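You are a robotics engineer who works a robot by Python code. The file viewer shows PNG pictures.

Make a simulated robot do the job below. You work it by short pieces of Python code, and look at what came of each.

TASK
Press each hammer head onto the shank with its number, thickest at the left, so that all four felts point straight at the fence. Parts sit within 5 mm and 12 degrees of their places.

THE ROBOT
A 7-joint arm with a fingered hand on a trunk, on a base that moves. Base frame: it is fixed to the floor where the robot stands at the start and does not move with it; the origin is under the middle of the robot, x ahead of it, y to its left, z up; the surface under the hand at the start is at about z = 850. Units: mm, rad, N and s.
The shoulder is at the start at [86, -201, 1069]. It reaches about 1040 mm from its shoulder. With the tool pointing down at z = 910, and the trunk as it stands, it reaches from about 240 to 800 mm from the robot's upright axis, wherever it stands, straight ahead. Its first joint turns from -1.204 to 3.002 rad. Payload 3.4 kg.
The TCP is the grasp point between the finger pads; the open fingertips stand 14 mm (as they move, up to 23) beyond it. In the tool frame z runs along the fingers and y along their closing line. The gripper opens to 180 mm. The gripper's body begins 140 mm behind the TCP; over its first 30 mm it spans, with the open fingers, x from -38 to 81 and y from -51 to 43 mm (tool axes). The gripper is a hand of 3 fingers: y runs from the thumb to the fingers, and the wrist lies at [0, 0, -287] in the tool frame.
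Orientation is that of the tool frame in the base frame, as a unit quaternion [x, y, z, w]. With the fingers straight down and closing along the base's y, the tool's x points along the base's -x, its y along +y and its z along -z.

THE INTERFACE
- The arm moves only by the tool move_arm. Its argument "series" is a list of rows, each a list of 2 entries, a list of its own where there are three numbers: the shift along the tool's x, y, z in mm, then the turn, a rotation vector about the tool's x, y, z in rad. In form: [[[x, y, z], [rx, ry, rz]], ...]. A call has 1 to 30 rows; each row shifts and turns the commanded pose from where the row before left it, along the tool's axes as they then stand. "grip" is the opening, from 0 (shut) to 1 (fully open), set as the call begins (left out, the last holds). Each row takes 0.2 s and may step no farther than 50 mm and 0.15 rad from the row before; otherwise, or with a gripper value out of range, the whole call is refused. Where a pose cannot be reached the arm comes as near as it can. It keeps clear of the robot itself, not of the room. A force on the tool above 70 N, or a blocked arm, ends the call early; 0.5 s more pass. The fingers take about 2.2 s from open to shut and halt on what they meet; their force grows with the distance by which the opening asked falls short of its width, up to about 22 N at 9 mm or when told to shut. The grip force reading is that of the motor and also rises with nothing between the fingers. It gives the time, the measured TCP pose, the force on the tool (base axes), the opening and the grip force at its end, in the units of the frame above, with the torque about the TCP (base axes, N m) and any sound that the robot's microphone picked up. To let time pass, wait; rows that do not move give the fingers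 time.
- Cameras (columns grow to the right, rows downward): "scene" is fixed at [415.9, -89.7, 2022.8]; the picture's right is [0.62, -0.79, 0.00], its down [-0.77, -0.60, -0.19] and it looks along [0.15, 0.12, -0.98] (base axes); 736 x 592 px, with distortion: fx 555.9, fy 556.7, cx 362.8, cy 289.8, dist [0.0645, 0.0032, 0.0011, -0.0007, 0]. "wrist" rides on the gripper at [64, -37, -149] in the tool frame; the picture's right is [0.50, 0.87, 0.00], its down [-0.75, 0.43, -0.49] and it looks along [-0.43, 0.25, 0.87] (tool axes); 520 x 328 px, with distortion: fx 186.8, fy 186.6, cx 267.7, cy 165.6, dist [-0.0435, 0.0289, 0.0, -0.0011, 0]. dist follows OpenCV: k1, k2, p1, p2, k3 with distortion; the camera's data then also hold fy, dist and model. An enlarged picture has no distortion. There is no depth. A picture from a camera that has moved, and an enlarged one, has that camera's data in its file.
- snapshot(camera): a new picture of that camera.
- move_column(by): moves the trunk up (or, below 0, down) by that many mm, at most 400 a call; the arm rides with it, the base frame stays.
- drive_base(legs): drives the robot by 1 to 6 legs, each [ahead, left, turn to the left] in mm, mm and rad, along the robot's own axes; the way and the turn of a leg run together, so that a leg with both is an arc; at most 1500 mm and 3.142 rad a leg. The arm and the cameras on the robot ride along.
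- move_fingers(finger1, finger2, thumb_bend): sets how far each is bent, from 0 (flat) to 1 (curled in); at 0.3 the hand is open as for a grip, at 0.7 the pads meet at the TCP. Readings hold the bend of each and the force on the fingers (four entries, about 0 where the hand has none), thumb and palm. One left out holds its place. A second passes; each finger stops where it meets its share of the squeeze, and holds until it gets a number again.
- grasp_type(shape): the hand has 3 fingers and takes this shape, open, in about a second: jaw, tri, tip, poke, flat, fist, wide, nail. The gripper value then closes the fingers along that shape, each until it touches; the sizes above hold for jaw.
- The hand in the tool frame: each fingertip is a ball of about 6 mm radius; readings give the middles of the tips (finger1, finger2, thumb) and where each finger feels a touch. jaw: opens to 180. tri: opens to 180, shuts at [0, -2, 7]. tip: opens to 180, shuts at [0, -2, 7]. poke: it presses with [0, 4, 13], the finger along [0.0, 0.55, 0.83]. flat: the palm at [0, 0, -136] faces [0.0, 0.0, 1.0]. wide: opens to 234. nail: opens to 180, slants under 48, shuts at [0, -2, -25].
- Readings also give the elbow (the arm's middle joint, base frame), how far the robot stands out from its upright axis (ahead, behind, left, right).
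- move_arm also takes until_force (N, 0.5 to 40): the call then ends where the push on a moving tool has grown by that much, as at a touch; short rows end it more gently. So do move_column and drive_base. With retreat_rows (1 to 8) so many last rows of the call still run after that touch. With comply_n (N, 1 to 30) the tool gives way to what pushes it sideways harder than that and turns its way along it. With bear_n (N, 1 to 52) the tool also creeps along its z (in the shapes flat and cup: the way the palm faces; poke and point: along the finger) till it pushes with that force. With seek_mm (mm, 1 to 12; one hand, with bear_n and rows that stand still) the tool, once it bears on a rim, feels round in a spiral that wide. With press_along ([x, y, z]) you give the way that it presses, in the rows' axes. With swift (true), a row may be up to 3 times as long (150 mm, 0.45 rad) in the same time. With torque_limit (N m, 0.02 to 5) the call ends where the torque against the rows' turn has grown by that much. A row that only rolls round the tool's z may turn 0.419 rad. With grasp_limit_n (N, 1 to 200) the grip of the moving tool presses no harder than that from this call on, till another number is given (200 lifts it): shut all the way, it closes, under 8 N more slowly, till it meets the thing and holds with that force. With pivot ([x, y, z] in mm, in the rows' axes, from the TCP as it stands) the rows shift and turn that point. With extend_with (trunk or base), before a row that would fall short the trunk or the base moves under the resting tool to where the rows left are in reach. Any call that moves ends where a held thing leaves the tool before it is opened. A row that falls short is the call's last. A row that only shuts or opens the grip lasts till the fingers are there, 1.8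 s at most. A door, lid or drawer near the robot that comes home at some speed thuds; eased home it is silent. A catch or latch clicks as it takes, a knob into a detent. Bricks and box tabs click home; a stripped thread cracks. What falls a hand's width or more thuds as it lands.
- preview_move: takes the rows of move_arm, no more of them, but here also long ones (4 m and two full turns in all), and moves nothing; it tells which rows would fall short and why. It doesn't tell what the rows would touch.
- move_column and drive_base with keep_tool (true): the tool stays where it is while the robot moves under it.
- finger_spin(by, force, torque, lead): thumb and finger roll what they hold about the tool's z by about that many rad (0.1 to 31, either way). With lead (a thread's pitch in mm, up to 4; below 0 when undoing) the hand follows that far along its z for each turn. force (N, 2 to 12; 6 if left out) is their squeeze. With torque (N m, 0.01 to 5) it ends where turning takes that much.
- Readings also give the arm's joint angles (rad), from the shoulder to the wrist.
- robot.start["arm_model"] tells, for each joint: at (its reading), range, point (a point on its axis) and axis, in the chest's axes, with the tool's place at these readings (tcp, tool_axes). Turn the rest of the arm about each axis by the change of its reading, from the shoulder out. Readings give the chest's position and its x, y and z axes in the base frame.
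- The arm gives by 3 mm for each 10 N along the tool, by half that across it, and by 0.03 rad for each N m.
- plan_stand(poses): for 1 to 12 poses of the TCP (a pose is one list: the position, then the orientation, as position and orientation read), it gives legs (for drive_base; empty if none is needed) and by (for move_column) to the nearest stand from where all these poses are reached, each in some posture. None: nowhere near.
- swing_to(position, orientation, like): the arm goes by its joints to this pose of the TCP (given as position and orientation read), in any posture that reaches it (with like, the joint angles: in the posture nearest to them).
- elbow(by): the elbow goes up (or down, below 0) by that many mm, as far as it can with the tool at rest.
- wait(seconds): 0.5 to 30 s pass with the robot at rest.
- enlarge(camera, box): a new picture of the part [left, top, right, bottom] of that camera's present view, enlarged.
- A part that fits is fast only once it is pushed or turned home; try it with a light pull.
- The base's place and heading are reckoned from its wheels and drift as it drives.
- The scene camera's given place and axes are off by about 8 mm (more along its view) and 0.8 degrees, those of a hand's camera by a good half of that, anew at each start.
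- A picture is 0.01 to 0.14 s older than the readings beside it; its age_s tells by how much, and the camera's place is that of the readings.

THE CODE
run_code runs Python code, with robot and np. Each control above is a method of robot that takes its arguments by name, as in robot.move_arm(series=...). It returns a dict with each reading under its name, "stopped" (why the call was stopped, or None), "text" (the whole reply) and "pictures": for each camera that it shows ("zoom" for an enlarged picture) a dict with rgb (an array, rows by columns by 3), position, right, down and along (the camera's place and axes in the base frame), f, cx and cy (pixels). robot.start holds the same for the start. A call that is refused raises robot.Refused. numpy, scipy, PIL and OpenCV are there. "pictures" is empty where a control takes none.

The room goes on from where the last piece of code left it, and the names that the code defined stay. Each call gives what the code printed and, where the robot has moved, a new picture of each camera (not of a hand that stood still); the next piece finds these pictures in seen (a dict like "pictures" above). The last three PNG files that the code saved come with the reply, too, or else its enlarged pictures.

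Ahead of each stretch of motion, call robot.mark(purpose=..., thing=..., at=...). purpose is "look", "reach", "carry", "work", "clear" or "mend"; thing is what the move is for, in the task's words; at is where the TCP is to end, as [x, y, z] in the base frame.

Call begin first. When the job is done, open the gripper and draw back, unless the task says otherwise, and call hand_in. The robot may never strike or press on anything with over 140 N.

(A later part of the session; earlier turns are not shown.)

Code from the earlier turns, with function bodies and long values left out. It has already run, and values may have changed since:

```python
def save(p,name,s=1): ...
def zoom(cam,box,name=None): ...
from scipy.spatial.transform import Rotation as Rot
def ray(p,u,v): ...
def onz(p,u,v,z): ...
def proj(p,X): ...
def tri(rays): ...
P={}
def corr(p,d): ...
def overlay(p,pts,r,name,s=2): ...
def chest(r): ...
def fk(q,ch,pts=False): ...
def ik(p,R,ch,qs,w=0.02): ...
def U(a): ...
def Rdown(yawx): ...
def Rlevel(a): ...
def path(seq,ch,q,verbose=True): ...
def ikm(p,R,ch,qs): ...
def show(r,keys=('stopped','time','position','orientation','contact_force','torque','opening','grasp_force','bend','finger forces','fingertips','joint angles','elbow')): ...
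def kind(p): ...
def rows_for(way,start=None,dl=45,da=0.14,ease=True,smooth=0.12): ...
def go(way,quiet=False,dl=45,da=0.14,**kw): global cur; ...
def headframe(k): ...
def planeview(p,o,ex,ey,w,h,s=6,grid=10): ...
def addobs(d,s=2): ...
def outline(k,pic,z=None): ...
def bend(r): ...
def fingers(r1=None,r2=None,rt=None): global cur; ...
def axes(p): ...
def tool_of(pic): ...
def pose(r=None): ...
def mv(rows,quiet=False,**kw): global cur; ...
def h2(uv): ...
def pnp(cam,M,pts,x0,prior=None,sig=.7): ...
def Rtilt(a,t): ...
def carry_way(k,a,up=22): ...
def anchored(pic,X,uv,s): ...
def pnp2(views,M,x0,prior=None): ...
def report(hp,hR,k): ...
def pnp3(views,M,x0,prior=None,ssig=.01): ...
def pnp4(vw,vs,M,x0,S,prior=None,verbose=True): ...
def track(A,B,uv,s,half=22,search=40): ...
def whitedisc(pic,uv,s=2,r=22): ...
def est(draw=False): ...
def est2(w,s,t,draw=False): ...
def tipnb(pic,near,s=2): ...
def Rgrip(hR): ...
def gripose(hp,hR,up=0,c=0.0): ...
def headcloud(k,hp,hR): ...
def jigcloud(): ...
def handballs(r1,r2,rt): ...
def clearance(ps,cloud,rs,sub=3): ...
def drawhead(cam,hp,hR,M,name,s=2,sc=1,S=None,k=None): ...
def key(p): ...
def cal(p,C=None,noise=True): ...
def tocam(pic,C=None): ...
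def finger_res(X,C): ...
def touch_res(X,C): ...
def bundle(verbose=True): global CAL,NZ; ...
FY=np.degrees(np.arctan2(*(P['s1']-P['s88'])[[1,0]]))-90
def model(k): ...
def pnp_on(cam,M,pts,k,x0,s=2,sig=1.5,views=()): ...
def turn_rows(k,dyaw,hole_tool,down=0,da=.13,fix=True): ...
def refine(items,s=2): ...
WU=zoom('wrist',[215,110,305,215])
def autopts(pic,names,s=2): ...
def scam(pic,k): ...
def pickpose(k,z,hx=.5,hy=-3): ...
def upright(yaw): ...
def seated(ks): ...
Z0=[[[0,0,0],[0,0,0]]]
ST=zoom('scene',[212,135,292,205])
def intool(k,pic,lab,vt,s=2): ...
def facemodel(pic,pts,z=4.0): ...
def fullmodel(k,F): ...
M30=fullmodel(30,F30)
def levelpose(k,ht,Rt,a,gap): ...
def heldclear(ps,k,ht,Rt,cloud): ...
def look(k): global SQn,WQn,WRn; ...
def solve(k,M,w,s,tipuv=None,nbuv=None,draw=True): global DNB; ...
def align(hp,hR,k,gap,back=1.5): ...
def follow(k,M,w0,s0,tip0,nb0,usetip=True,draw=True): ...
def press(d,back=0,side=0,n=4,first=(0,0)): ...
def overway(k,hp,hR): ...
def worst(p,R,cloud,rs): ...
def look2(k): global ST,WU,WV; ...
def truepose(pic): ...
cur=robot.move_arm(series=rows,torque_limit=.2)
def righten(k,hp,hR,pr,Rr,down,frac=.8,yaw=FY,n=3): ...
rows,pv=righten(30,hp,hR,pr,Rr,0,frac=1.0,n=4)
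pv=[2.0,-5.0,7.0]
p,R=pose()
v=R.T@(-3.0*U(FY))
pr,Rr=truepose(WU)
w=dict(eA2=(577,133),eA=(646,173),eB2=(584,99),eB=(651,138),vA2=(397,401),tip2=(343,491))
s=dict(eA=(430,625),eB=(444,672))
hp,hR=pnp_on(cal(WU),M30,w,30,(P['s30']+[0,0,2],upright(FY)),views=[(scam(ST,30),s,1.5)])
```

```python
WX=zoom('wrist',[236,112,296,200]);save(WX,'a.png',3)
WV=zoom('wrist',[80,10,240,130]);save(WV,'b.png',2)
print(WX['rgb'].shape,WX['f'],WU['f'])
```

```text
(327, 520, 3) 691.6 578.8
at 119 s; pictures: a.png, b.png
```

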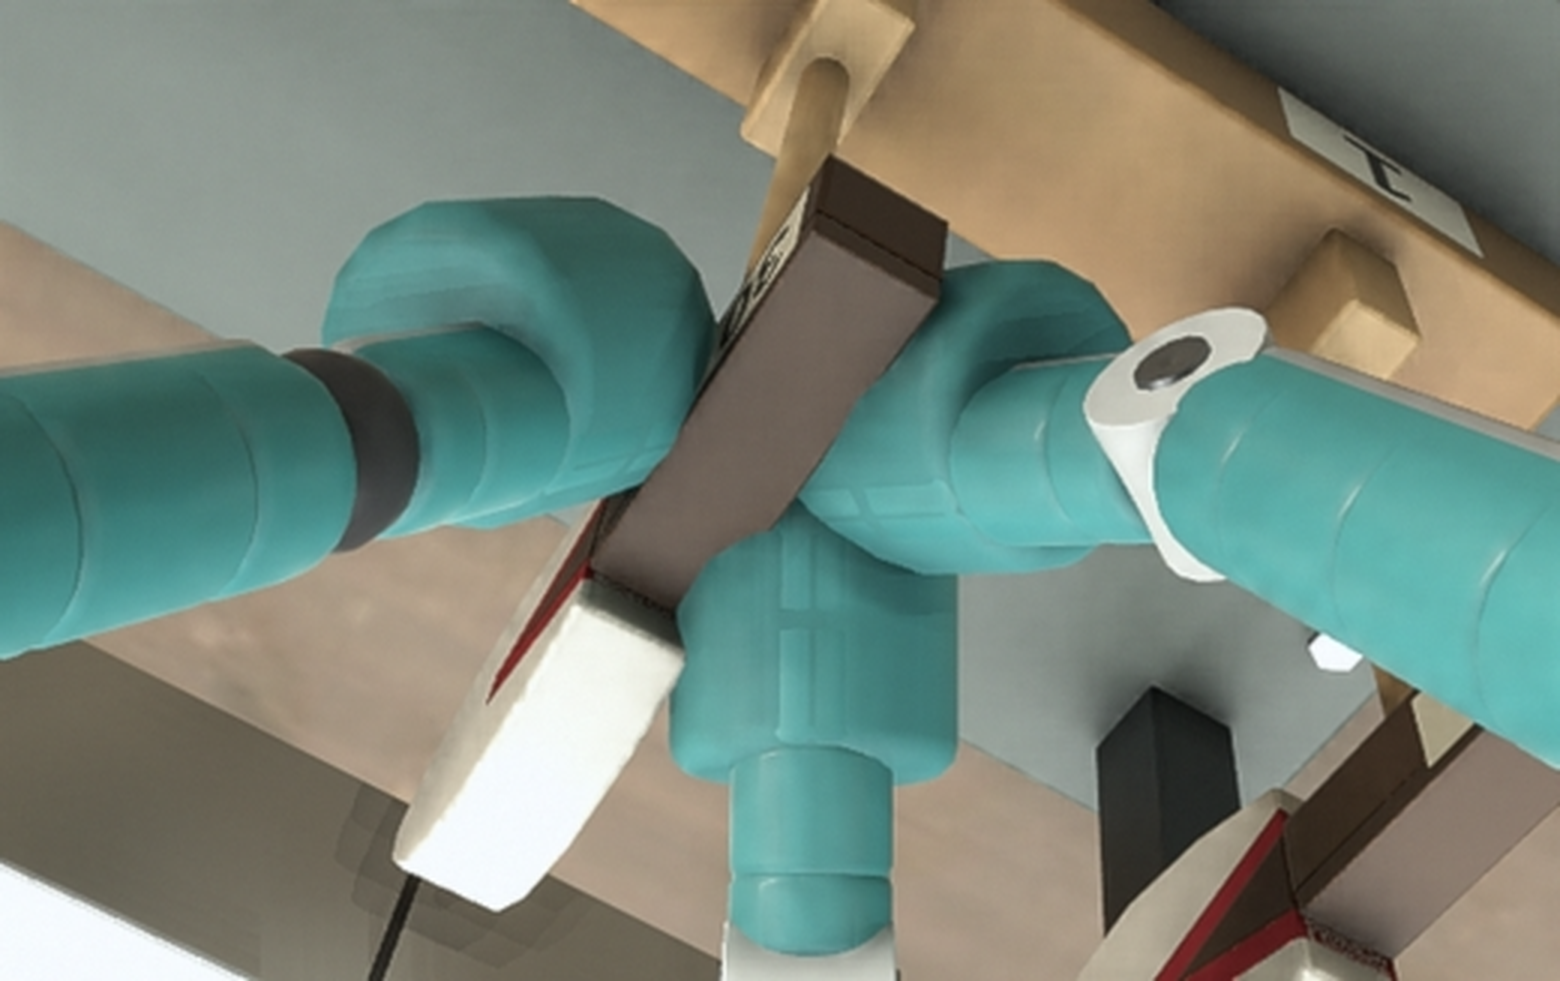

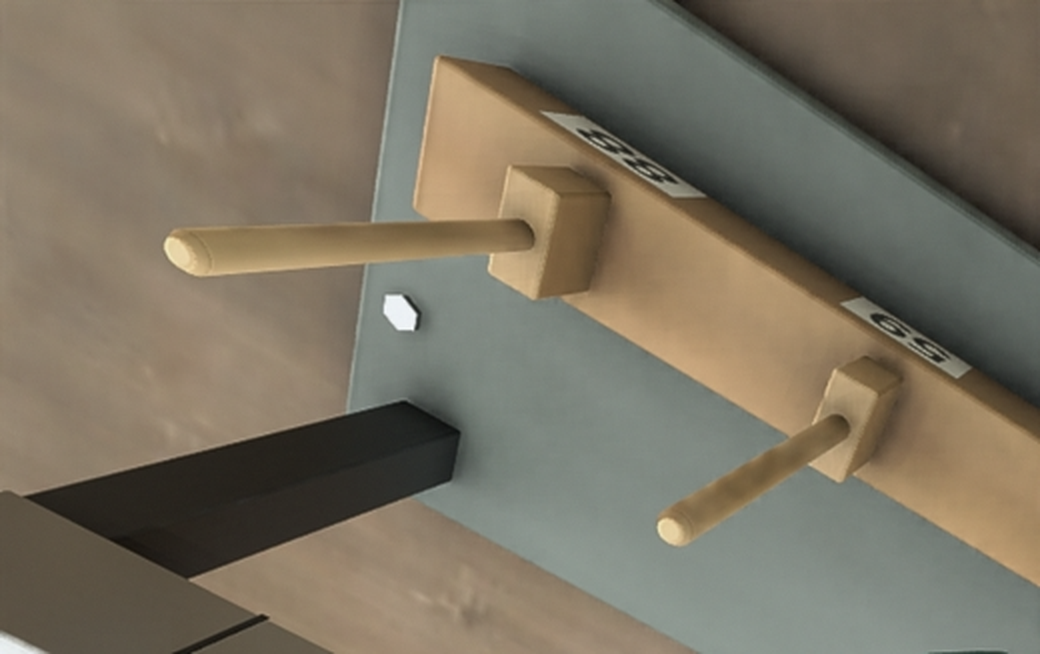

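```python
c32=lambda u,v:((u+.5)*2/3-.5,(v+.5)*2/3-.5)
refine([(WX,'b30',*c32(828,74)),(WU,'m30top',322,586),(WV,'s88',177,250),(WV,'s59',672,528),(WV,'boltBR',401,312),(WV,'b88',524,236),(WV,'b59',838,426)])
pr,Rr=truepose(WX)
w={k:c32(*v) for k,v in dict(eA2=(814,224),eA=(937,299),eB2=(833,155),eB=(948,223),vA2=(487,705),tip2=(396,858)).items()}
hp,hR=pnp_on(cal(WX),M30,w,30,(P['s30']+[0,0,2],upright(FY)),views=[(scam(ST,30),s,1.5)])
print(pr,'head in tool',Rr.T@(hp-pr),'tip in tool',Rr.T@(P['s30']-pr))
drawhead(cal(WX),hp,hR,M30,'a.png',3,1,P['s30'],30)
print({k:M30[k] for k in('eA','eA2','eB','vA2','tip2','mA2')})
```

```text
pose fix [ 0.51 -1.36  0.78 -0.03 -0.04  0.  ] res mm [-0.   0.6  0.3 -0.2  0.3 -0.  -0.2 -0.   0.5  0.4 -1.  -0.9 -0.   0.2]
pos [616.3  269.64 995.76] +- [0.18 0.13 0.43] rot+- [0.7  0.36 0.18] rms 1.82 off [0.06 0.1 ]
yaw 7.2 lean: to thumb side 0.1, to tail -3.5; depth 1.8
[616.61 274.43 997.04] head in tool [ 1.06 -4.64  1.43] tip in tool [ 1.7  -4.53  5.48]
{'eA': array([-22. ,   5.9,   5. ]), 'eA2': array([-22. ,   5.9,  -5. ]), 'eB': array([-22. ,  -5.9,   5. ]), 'vA2': array([35.17,  2.11, -5.15]), 'tip2': array([57.,  0., -5.]), 'mA2': array([13.8,  5.9, -5. ])}
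at 119 s; pictures: a.png
```

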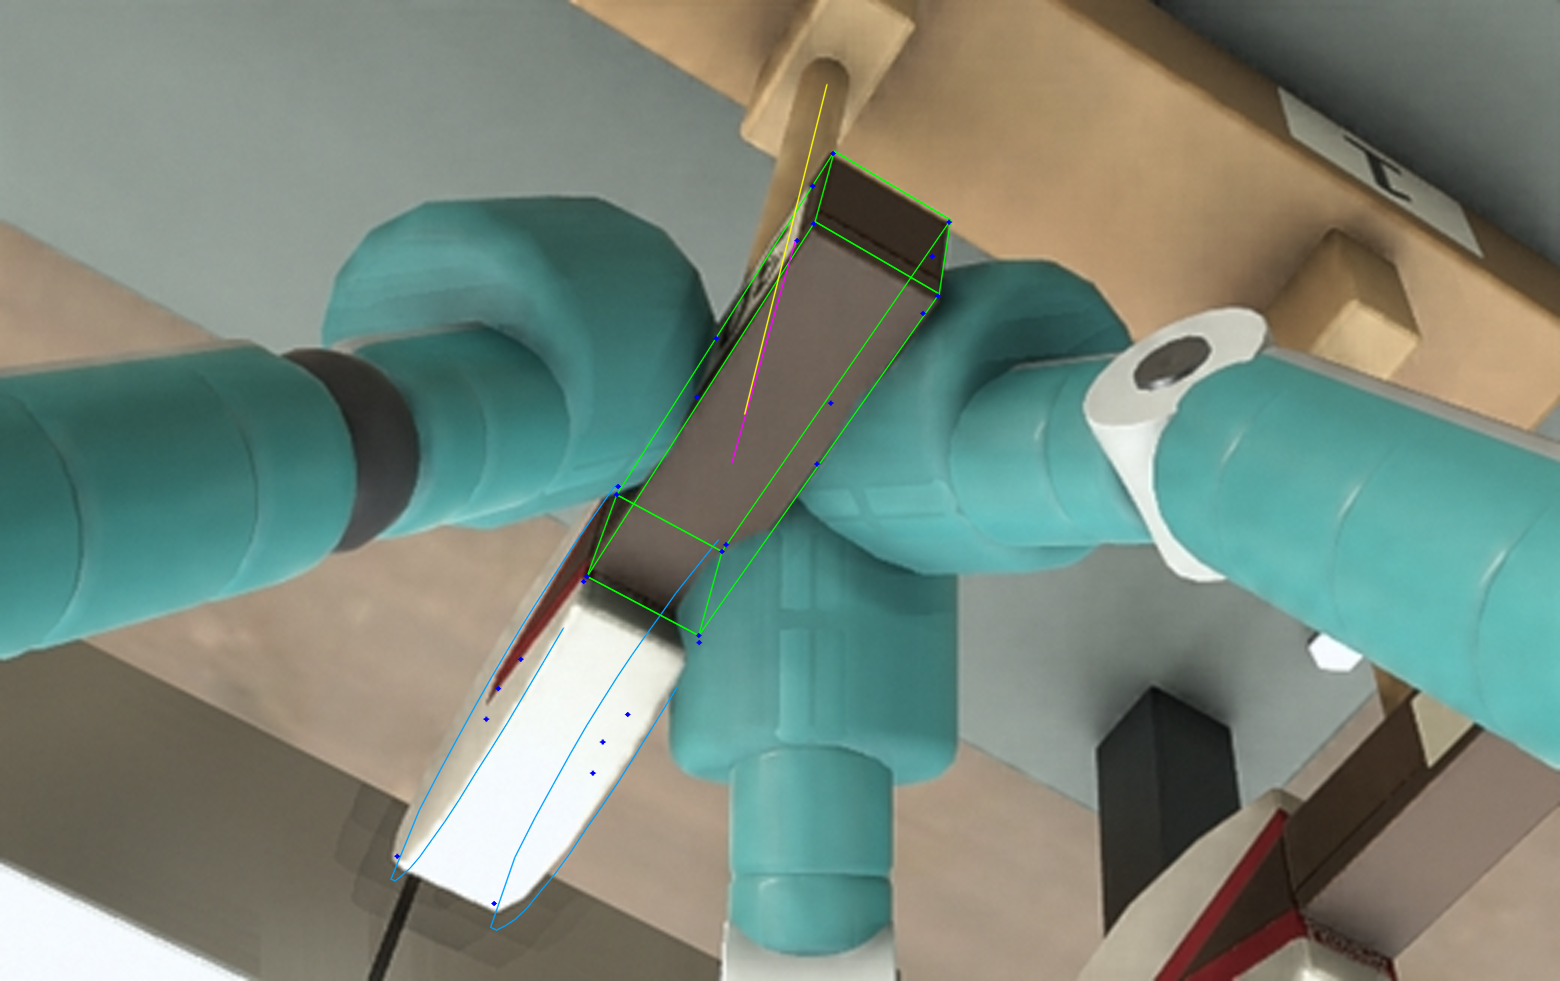

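```python
w={k:c32(*v) for k,v in dict(eA2=(814,224),eA=(937,299),eB2=(833,155),eB=(948,223),vA2=(487,705)).items()}
hp,hR=pnp_on(cal(WX),M30,w,30,(P['s30']+[0,0,2],upright(FY)),views=[(scam(ST,30),s,1.5)])
print(pr,'head in tool',Rr.T@(hp-pr),'tip in tool',Rr.T@(P['s30']-pr))
drawhead(cal(WX),hp,hR,M30,'a.png',3,1,P['s30'],30)
hp2,hR2=P['s30']+[0,0,1.4],upright(7.2)@Rot.from_rotvec([0,0,-np.radians(5)]).as_matrix()
print(hR2[:,1])
drawhead(cal(WX),hp2+[.2,0,0],hR2,M30,'b.png',3,1,P['s30'],30)
```

```text
pos [616.28 269.52 995.05] +- [0.19 0.14 0.39] rot+- [0.75 0.38 0.23] rms 1.19 off [-0.05 -0.07]
yaw 6.8 lean: to thumb side -0.5, to tail -4.9; depth 2.5
[616.61 274.43 997.04] head in tool [ 1.15 -4.73  2.13] tip in tool [ 1.7  -4.53  5.48]
[0.09 0.01 1.  ]
at 119 s; pictures: a.png, b.png
```

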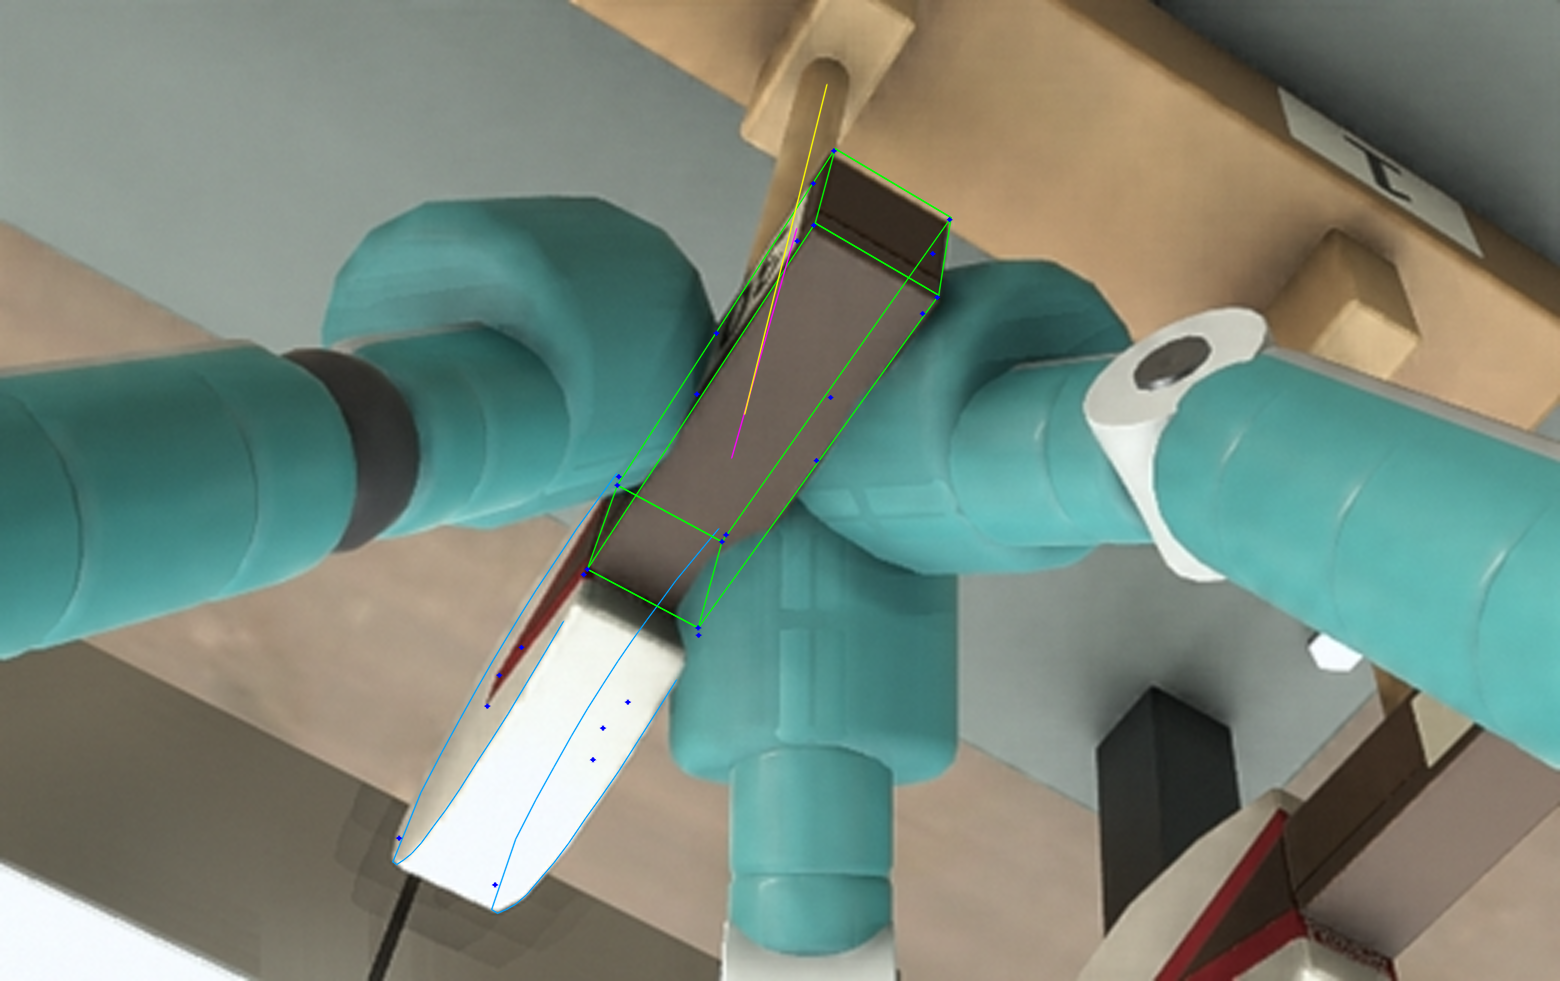

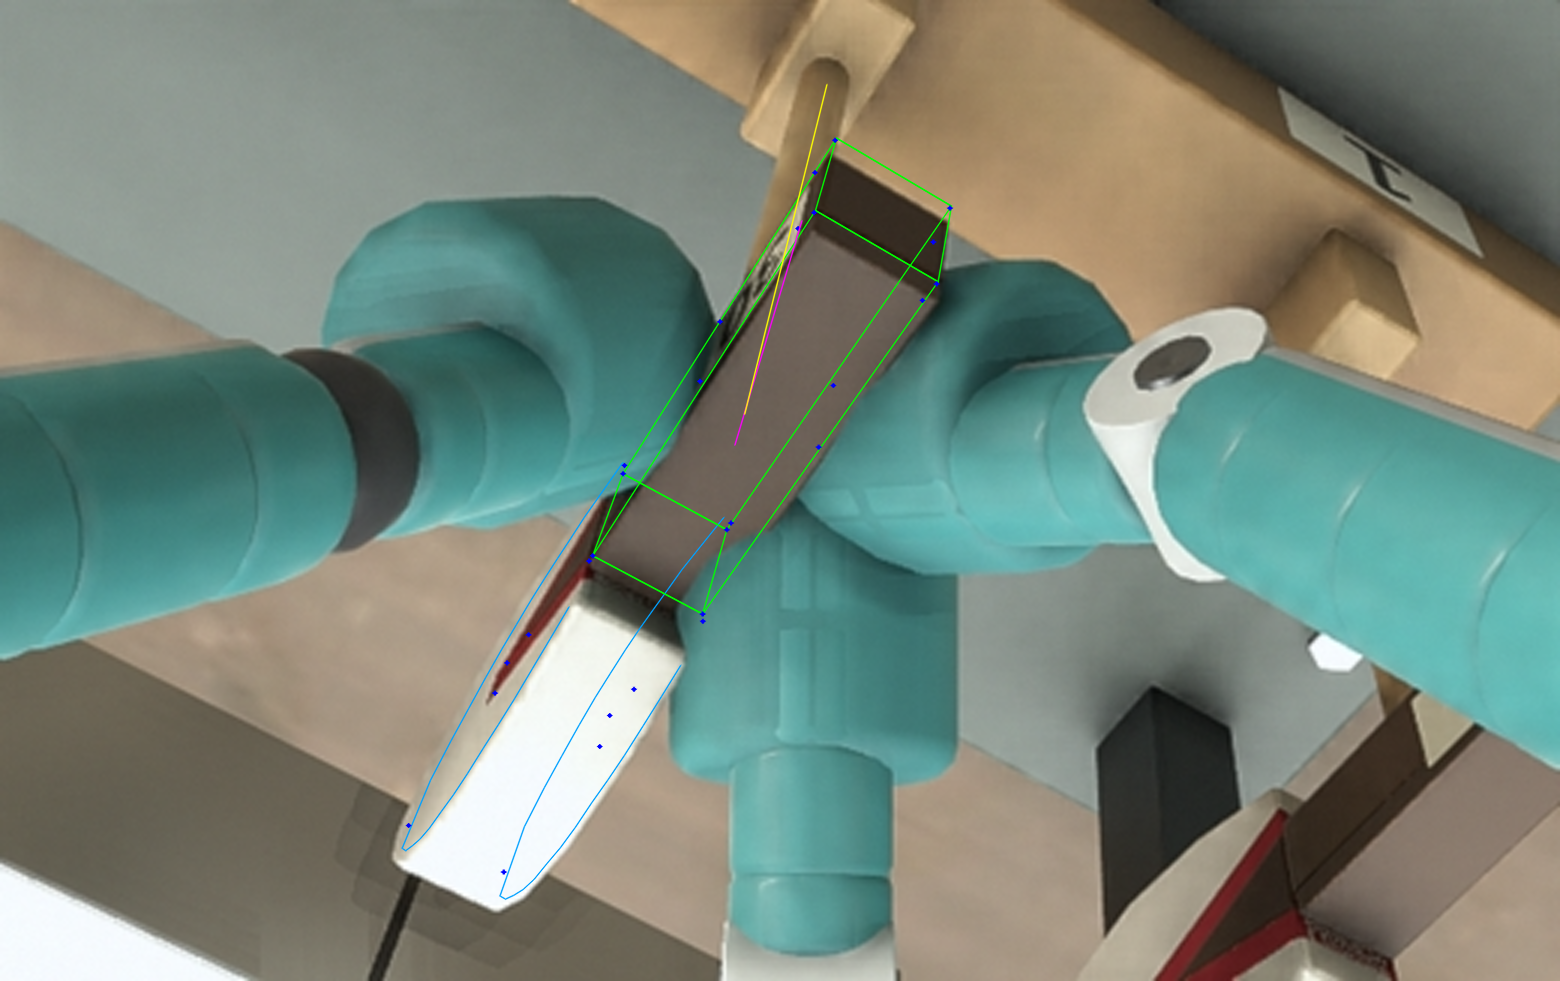

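```python
robot.mark(purpose='work',thing='hammer head 30',at=[616.5,274.5,991])
d=np.array([0,0,-1.])-.12*U(FY);d/=np.linalg.norm(d)
mv([(0,0,0)]*7,bear_n=17,press_along=(Rr.T@d).tolist(),quiet=True);print(cur['text'])
look2(30);WX=zoom('wrist',[236,112,296,200]);save(WX,'c.png',3)
```

```text
time: 120.6
position: [616.4, 276.6, 991.7]
orientation: [-0.067, 0.996, -0.021, 0.049]
contact_force: [4.8, -0.4, 13.7]
mean force: [2.64, 0.36, 9.67]
torque: [-0.06, -0.05, 0.04]
opening: 13.5
grasp_force: 22.1
shape: jaw
bend: [0.71, 0.71, 0.65]
finger forces: [35.0, 0.0, 0.0, 0.0, 26.0, 0.0]
fingertips: [[-0.2, 3.1, 5.8], [-3.0, 2.8, 3.4], [0.4, -13.4, 4.7]]
touch: [[-0.3, 2.0, 7.4], -, [0.0, -11.6, 5.2]]
joint angles: [1.614, 0.508, -1.381, 1.4, -1.716, 1.717, 2.309]
elbow: [388.4, -4.9, 1221.1]
joints allow a turn about the tool's z of: [0.698, -5.236]
trunk travel left (down, up): [-326.0, 216.0]
robot x, y, heading: [-0.1, 356.8, 0.001]
stands out: [690.0, 260.0, 259.0, 444.0]
chest position: [21.4, 353.1, 1220.1]
chest axes: [[0.9985, 0.0007, -0.054], [-0.0005, 1.0, 0.003], [0.054, -0.003, 0.9985]]
heard: snap
at 121 s; pictures: scene, wrist, a.png, b.png, c.png
```

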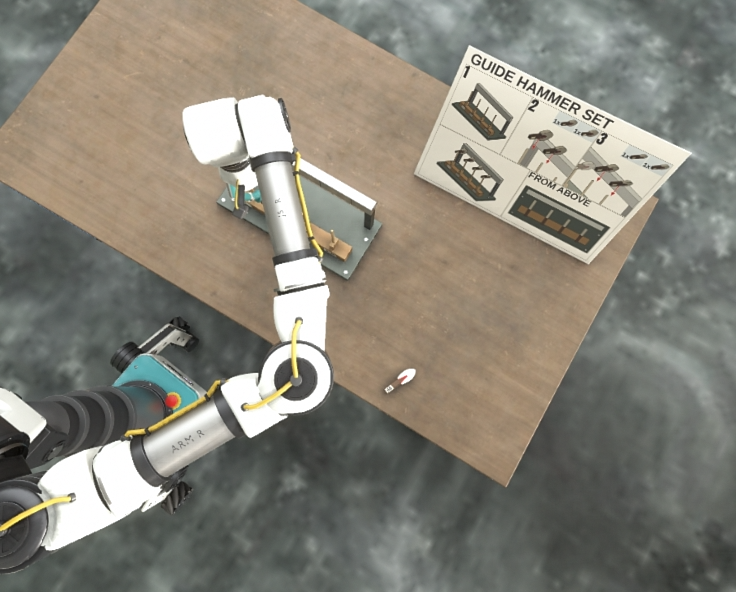

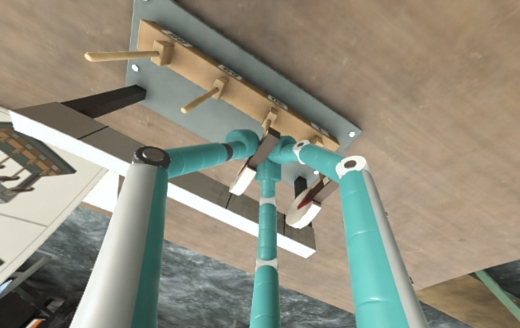

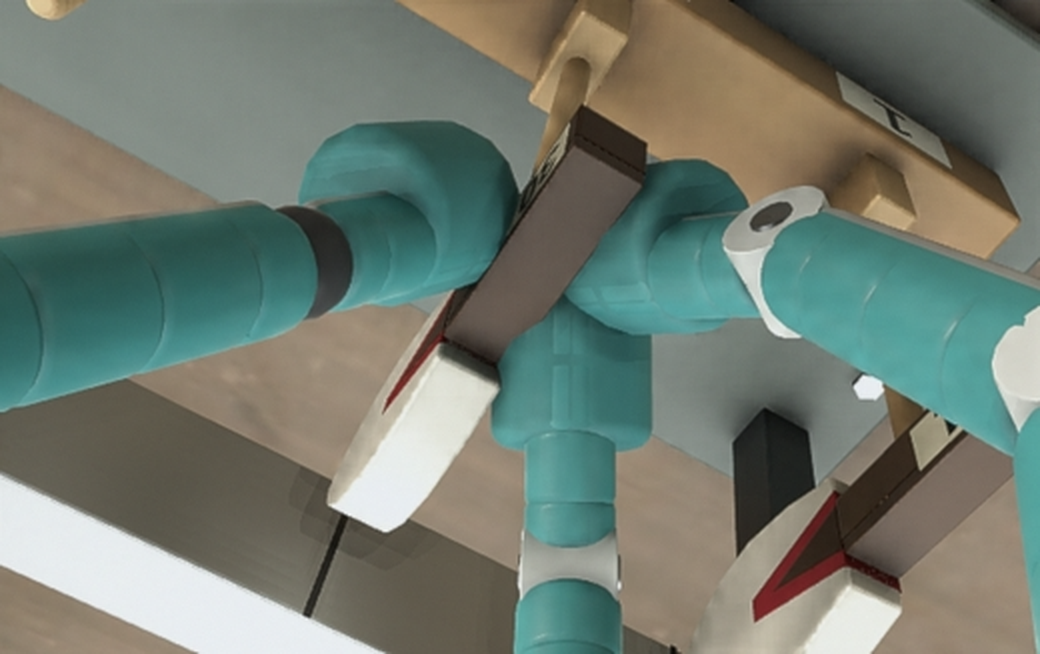

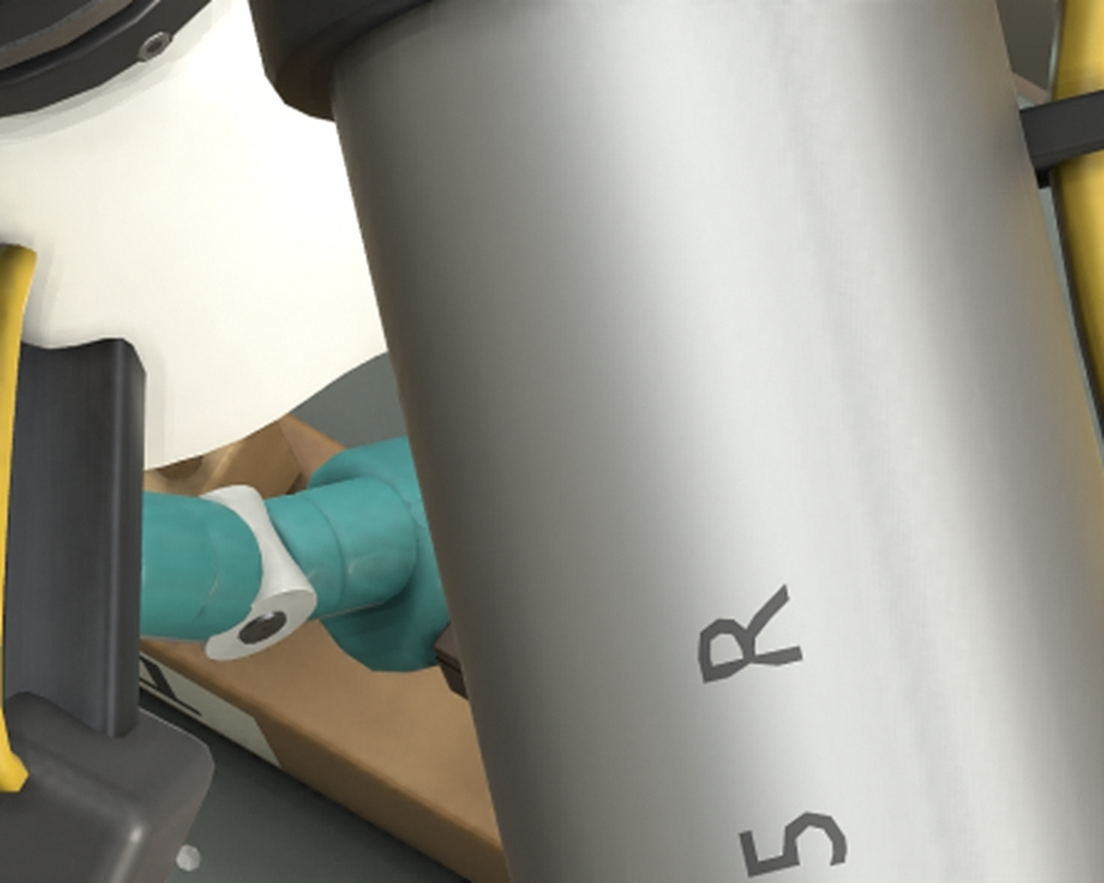

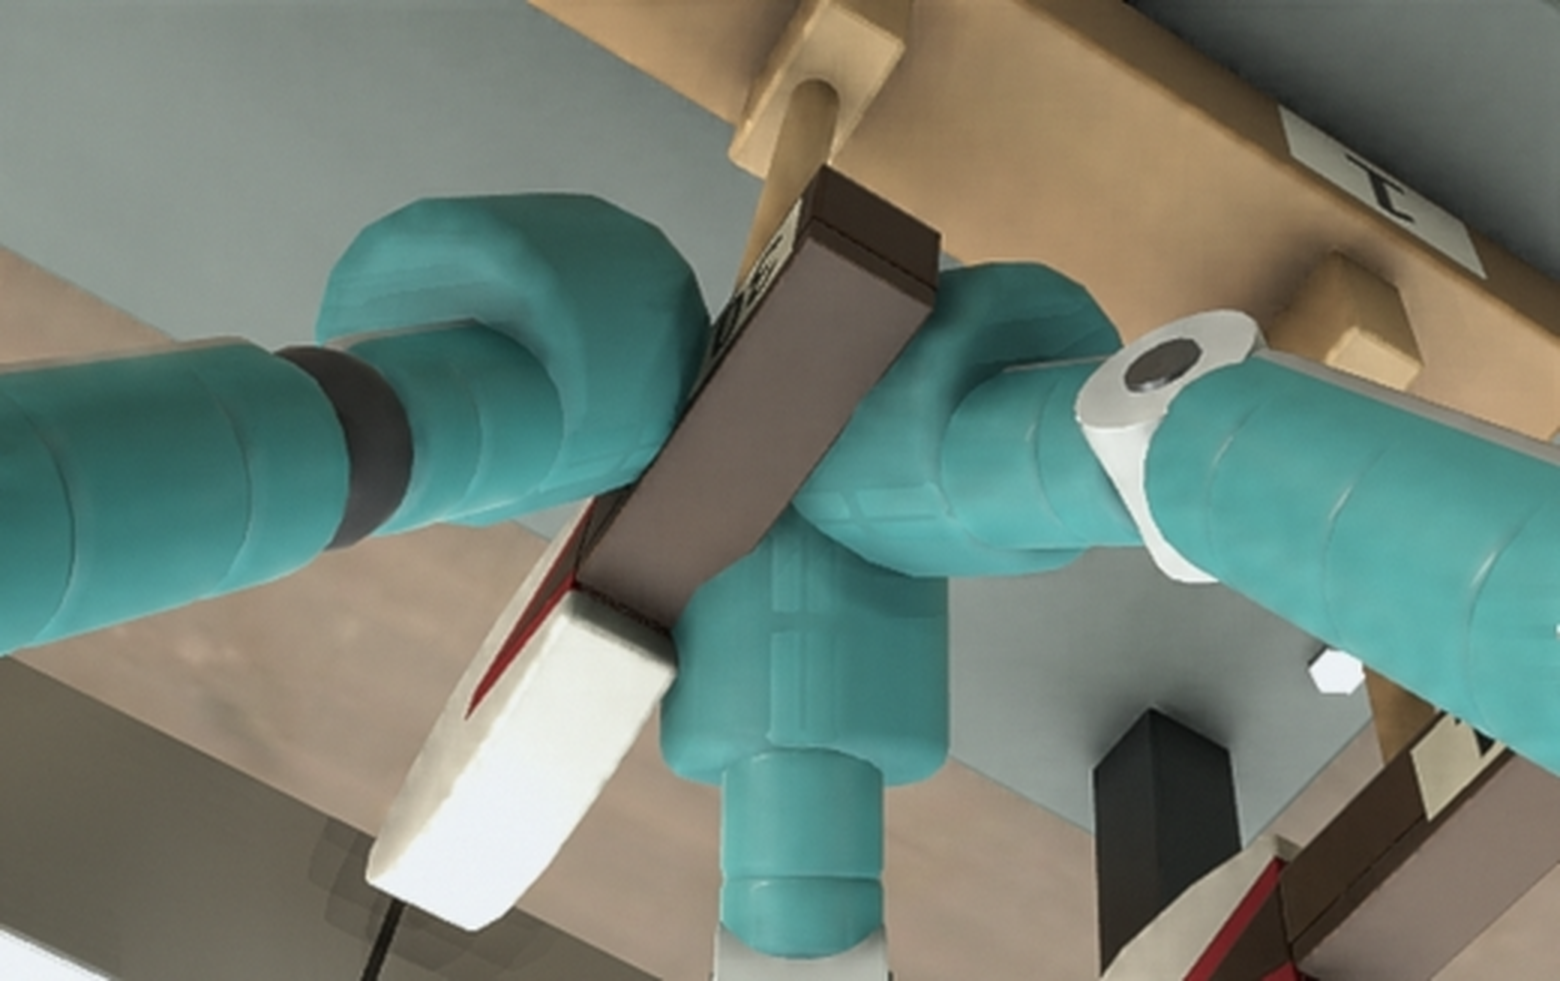

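```python
WV=zoom('wrist',[80,10,240,130]);save(WV,'b.png',2)
refine([(WX,'b30',*c32(816,95)),(WU,'m30top',307,615),(WU,'boltBL',868,387)])
pr,Rr=truepose(WX)
w={k:c32(*v) for k,v in dict(eA2=(808,231),eA=(933,305),eB2=(824,165),eB=(941,236),vA2=(467,719)).items()}
hp,hR=pnp_on(cal(WX),M30,w,30,(P['s30']+[0,0,-2],upright(FY)))
print(pr,'head in tool',Rr.T@(hp-pr),'tip in tool',Rr.T@(P['s30']-pr))
drawhead(cal(WX),hp,hR,M30,'a.png',3,1,P['s30'],30)
```

```text
pose fix [ 0.16  0.16 -1.2  -0.02  0.06  0.08] res mm [-0.2  0.4  0.  -0.2  0.2 -0.2]
pos [616.44 269.86 989.08] +- [0.38 0.2  0.75] rot+- [1.09 0.5  0.25] rms 0.87 off [0.25 0.32]
yaw 5.8 lean: to thumb side 0.0, to tail -2.7; depth 8.5
[615.75 275.06 990.29] head in tool [ 0.12 -5.18  1.46] tip in tool [ 0.33 -5.58 -1.14]
at 121 s; pictures: b.png, a.png
```

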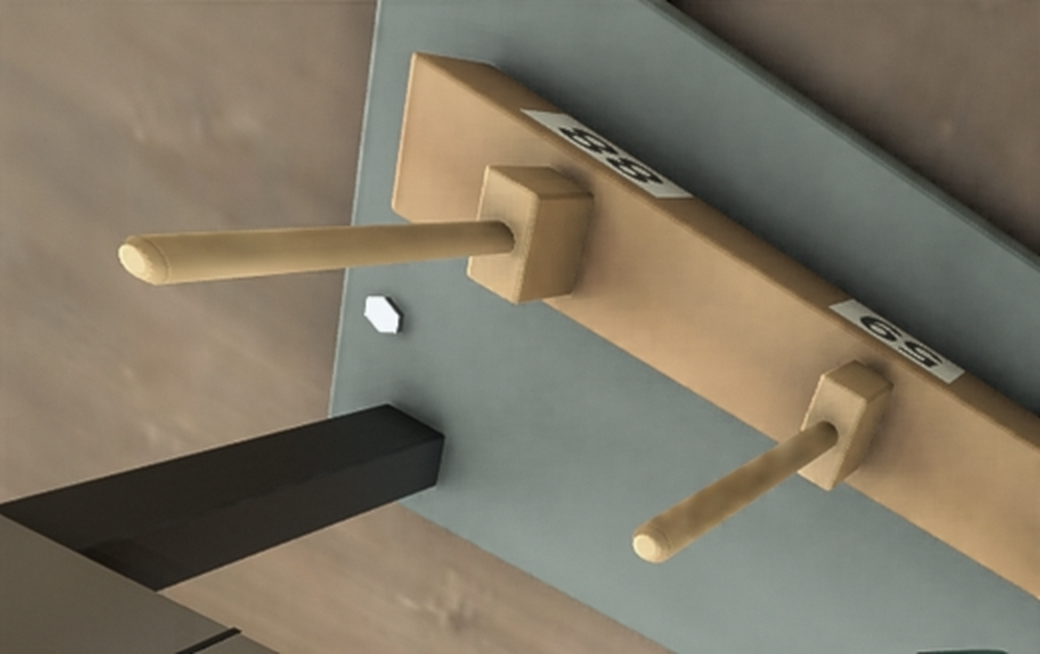

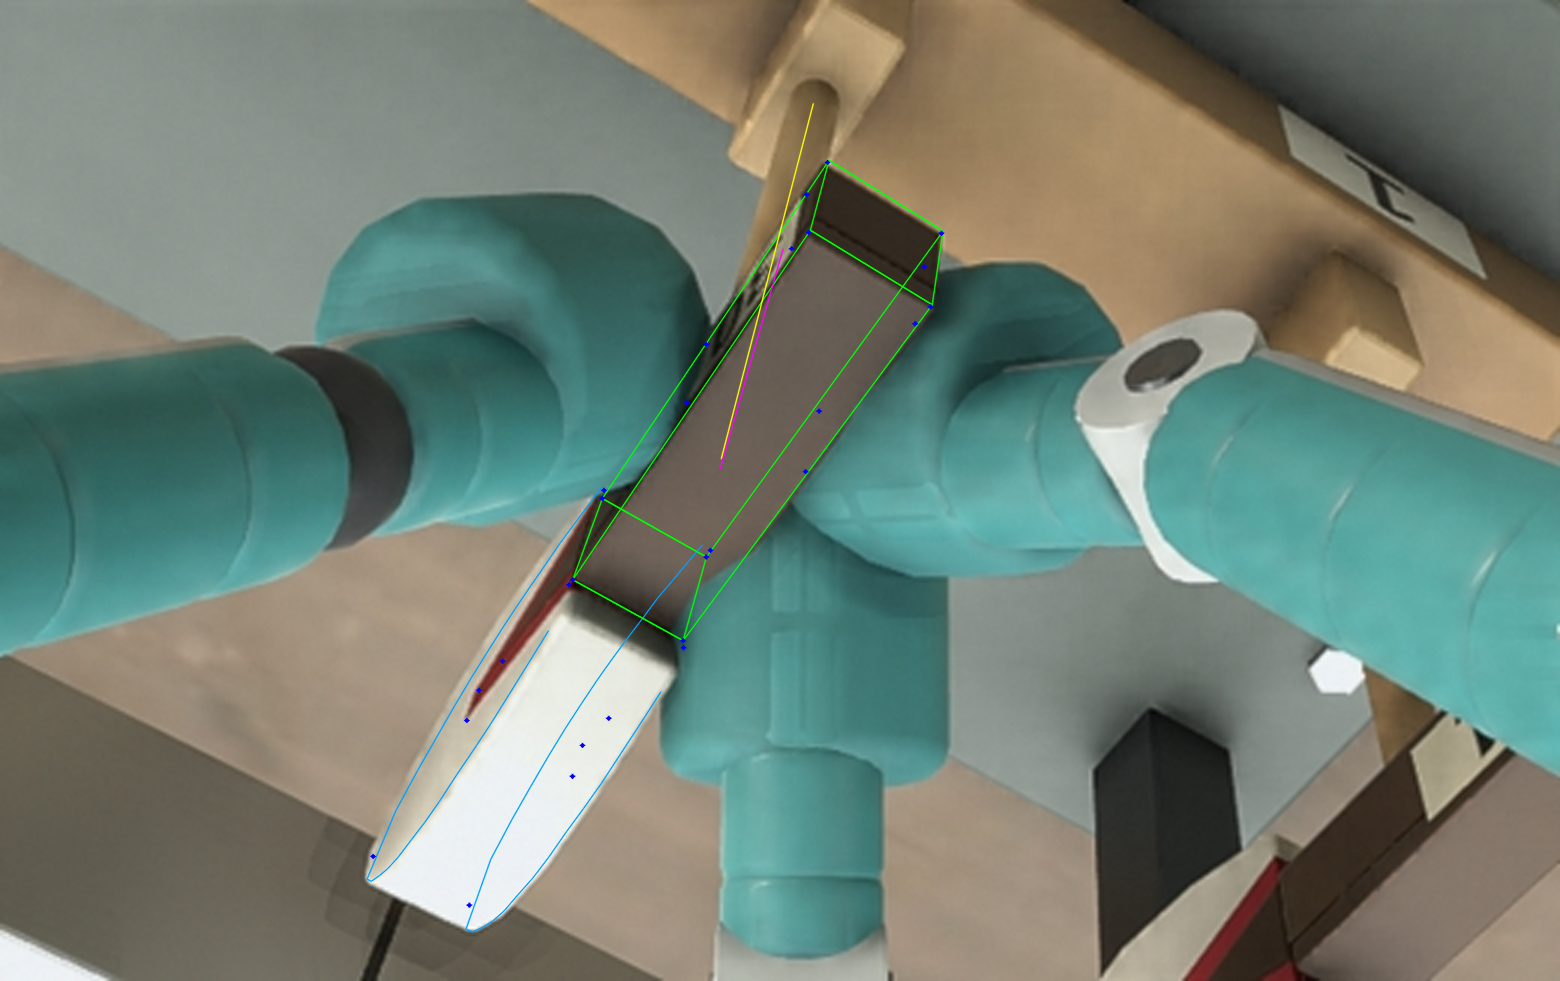

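```python
g,Rg=pickpose(59,877);p,R=pose();print(g,p)
cloud=np.vstack([jigcloud(),seated([1])])
for r in (28,32,38,45): print(r,clearance([(p-[0,0,6],R)],cloud,(r,r,r),sub=1))
way=[(p+[-2,0,32],R),(np.array([570,170,1050.]),Rdown(180)),(np.array([495,-60,975.]),Rdown(167)),(g+[0,0,30],Rg),(g,Rg)]
rows,ps=rows_for(way)
print(len(rows),robot.preview_move(series=rows)['text'])
print(clearance(ps,np.vstack([jigcloud(),seated([1,30])]),(45,45,45)))
print(clearance(ps,np.vstack([jigcloud(),seated([1,30])]),(30,30,30)))
```

```text
[ 481.27 -138.96  877.  ] [615.79 274.83 991.58]
28 [17]
32 [18]
38 [12]
45 [5]
15 every row is in reach
fingertips at the last pose, as now bent (base frame): [[481.0, -136.0, 863.0], [484.0, -137.0, 865.0], [476.0, -153.0, 864.0]]
[10, 19, 24, 42, 44, 49, 50, 68, 96, 129, 164, 199, 231, 252, 256]
[8, 13, 24, 45, 49, 56, 61, 80, 109, 141, 175, 203, 235, 255, 259]
at 121 s; pictures: scene, wrist
```

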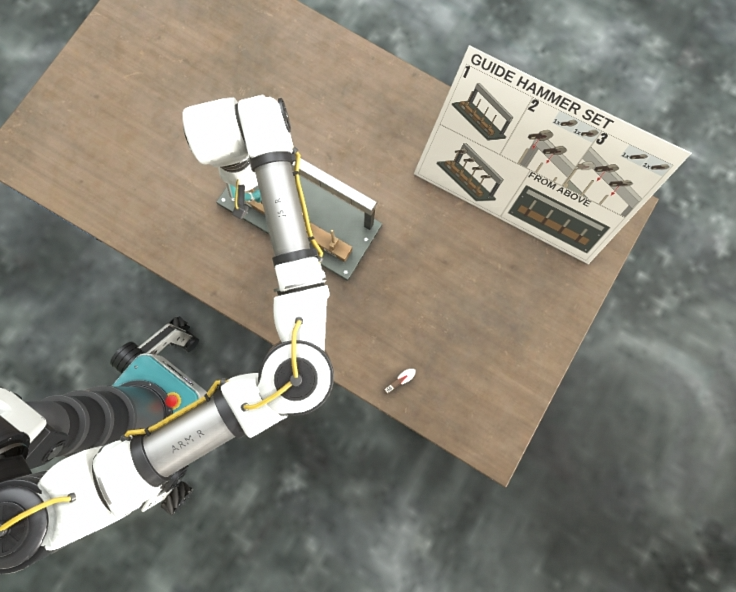

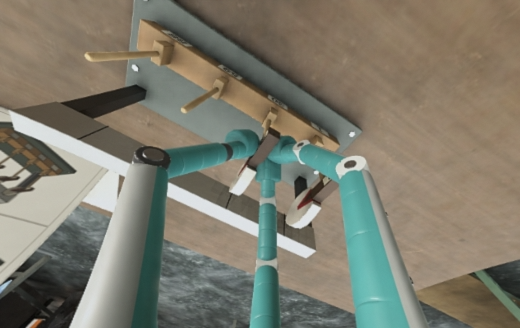

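```python
robot.mark(purpose='clear',thing='hammer head 30',at=[614,275,1024])
cur=robot.move_arm(series=[[[0,0,-2.5],[0,0,0]]]+Z0,grip=0.28);p,R=pose();print(p,cur['contact_force'],cur['fingertips'],cur['stopped'])
robot.mark(purpose='reach',thing='hammer head 59',at=g.round().tolist())
way=[(p+[-2,0,36],R),(np.array([570,170,1050.]),Rdown(180)),(np.array([495,-60,975.]),Rdown(167)),(g+[0,0,30],Rg),(g+[0,0,1],Rg)]
go(way,grip=0.36)
print(cur['text'])
WN=zoom('wrist',[222,118,290,202]);save(WN,'a.png',2)
u,v=proj(cal(robot.start['pictures']['scene']),P['s30']);u=int(u);v=int(v)
SA=zoom('scene',[u-45,v-45,u+45,v+25]);save(SA,'b.png',1.5)
```

```text
[615.32 274.72 986.12] [-0.6, 0.2, 0.0] [[27.0, 16.3, 6.7], [-27.2, 15.4, 7.0], [-0.4, -32.1, 7.1]] None
stopped None; time 126.0; position [480.4, -138.8, 878.6]; orientation [0.146, 0.989, 0.001, 0.0]; contact_force [0.4, -0.3, -0.5]; torque [0.0, 0.03, 0.0]; opening 64.4; grasp_force 0.1; bend [0.56, 0.56, 0.55]; finger forces [0.0, 0.0, 0.1, 0.0, 0.1, 0.0]; fingertips [[32.6, 18.9, 6.9], [-32.9, 18.7, 7.0], [-0.6, -37.8, 6.6]]; joint angles [1.381, 1.4, -1.421, 1.55, -1.616, 1.48, 2.014]; elbow [132.5, -219.7, 1202.6]; 
rows 16 err [-1.58 -0.26 -1.44] [ 0.03 -0.04 -0.28]
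time: 126.0
position: [480.4, -138.8, 878.6]
orientation: [0.146, 0.989, 0.001, 0.0]
contact_force: [0.4, -0.3, -0.5]
torque: [0.0, 0.03, 0.0]
opening: 64.4
grasp_force: 0.1
shape: jaw
bend: [0.56, 0.56, 0.55]
finger forces: [0.0, 0.0, 0.1, 0.0, 0.1, 0.0]
fingertips: [[32.6, 18.9, 6.9], [-32.9, 18.7, 7.0], [-0.6, -37.8, 6.6]]
joint angles: [1.381, 1.4, -1.421, 1.55, -1.616, 1.48, 2.014]
elbow: [132.5, -219.7, 1202.6]
joints allow a turn about the tool's z of: [0.873, -4.887]
trunk travel left (down, up): [-326.0, 216.0]
robot x, y, heading: [-0.2, 356.8, 0.001]
stands out: [557.0, 262.0, 259.0, 646.0]
chest position: [18.8, 348.5, 1221.1]
chest axes: [[0.9986, 0.0007, -0.0525], [-0.0004, 1.0, 0.0063], [0.0525, -0.0063, 0.9986]]
at 126 s; pictures: scene, wrist, a.png, b.png
```

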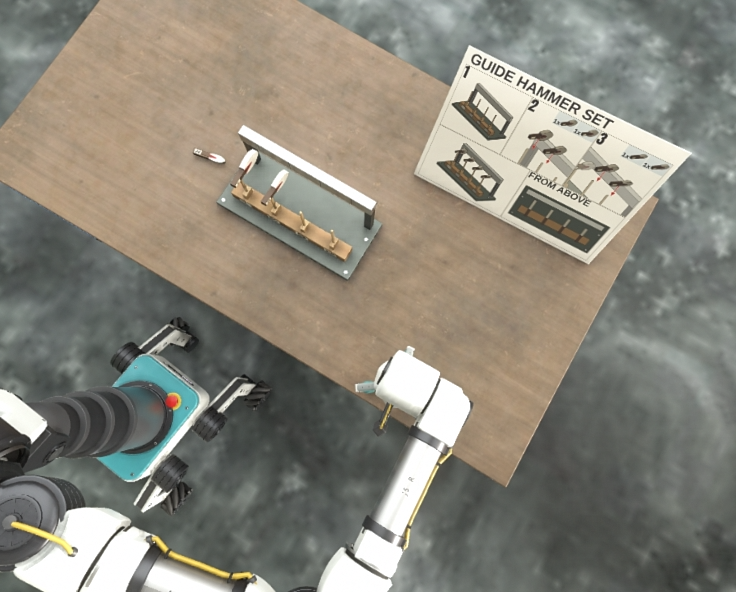

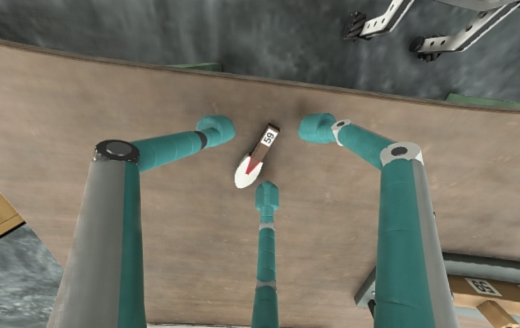

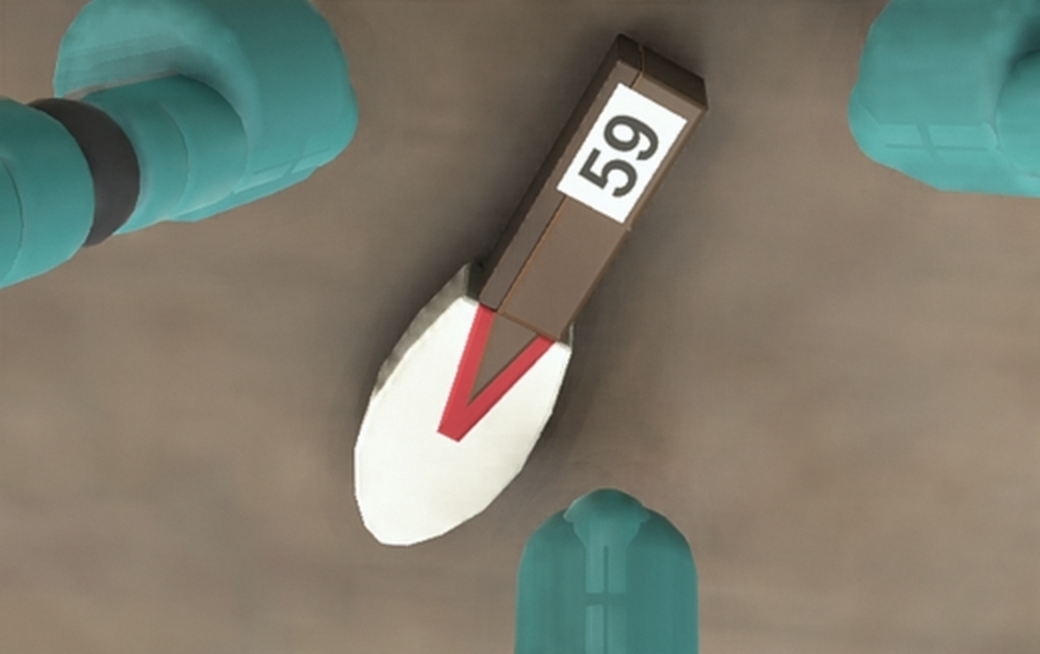

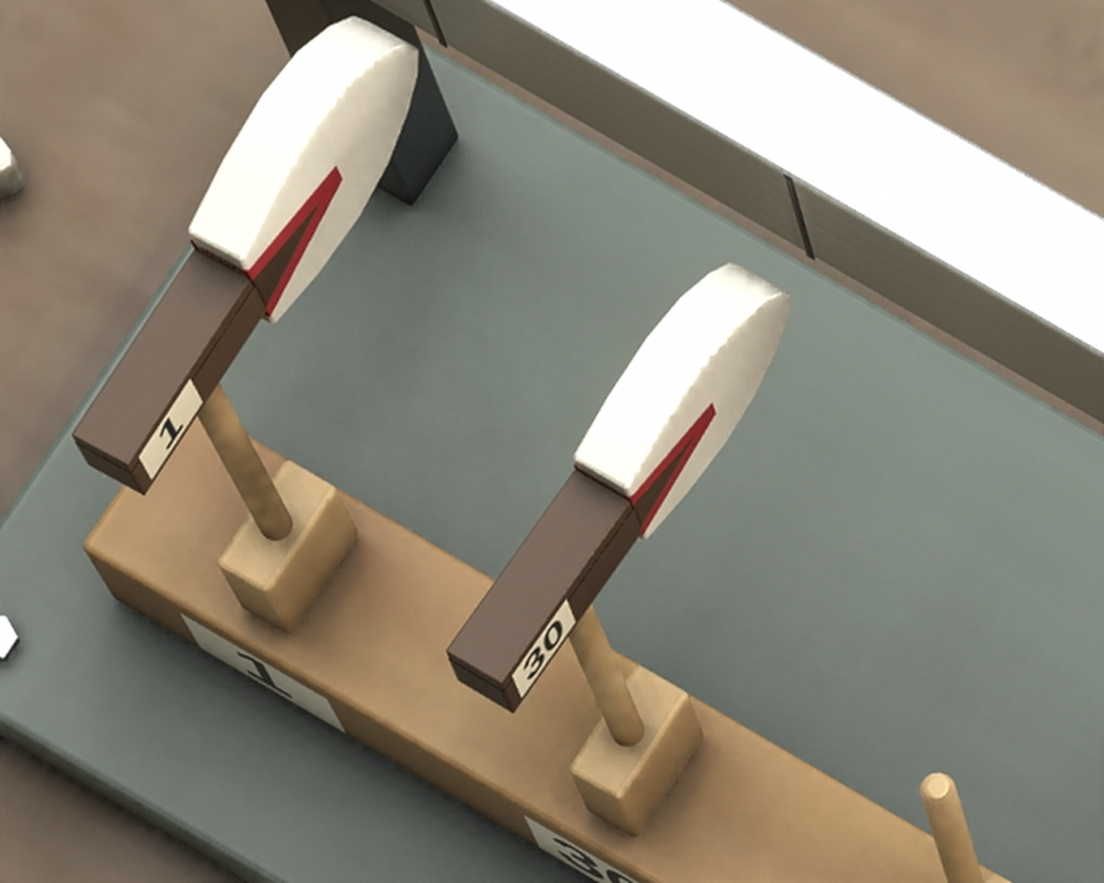

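```python
hole,ang,z=intool(59,WN,(621.5,154),(448,437))
s=dict(eA=(447,654),eA2=(499,683),eB2=(512,712),eB=(458,679),lA2=(511,677),lB2=(520,698),lD2=(569,599),lC2=(578,621),vA2=(712,404),vB2=(716,414))
hp30,hR30=pnp_on(scam(SA,30),M30,s,30,(P['s30']-[0,0,3],upright(FY)),s=1.5)
drawhead(scam(SA,30),hp30,hR30,M30,'b.png',1.5,1,P['s30'],30)
```

```text
z 16.20518171406161 len 45.33825357660398 expected 45.50718614366713 hole [-2.35 -2.97 16.21] angle 0.006432221387409866
pos [615.96 269.64 988.41] +- [0.21 0.36 1.07] rot+- [1.08 0.73 0.31] rms 0.75 off [-0.14  0.06]
yaw 5.0 lean: to thumb side -0.9, to tail -1.3; depth 9.1
at 126 s; pictures: b.png
```

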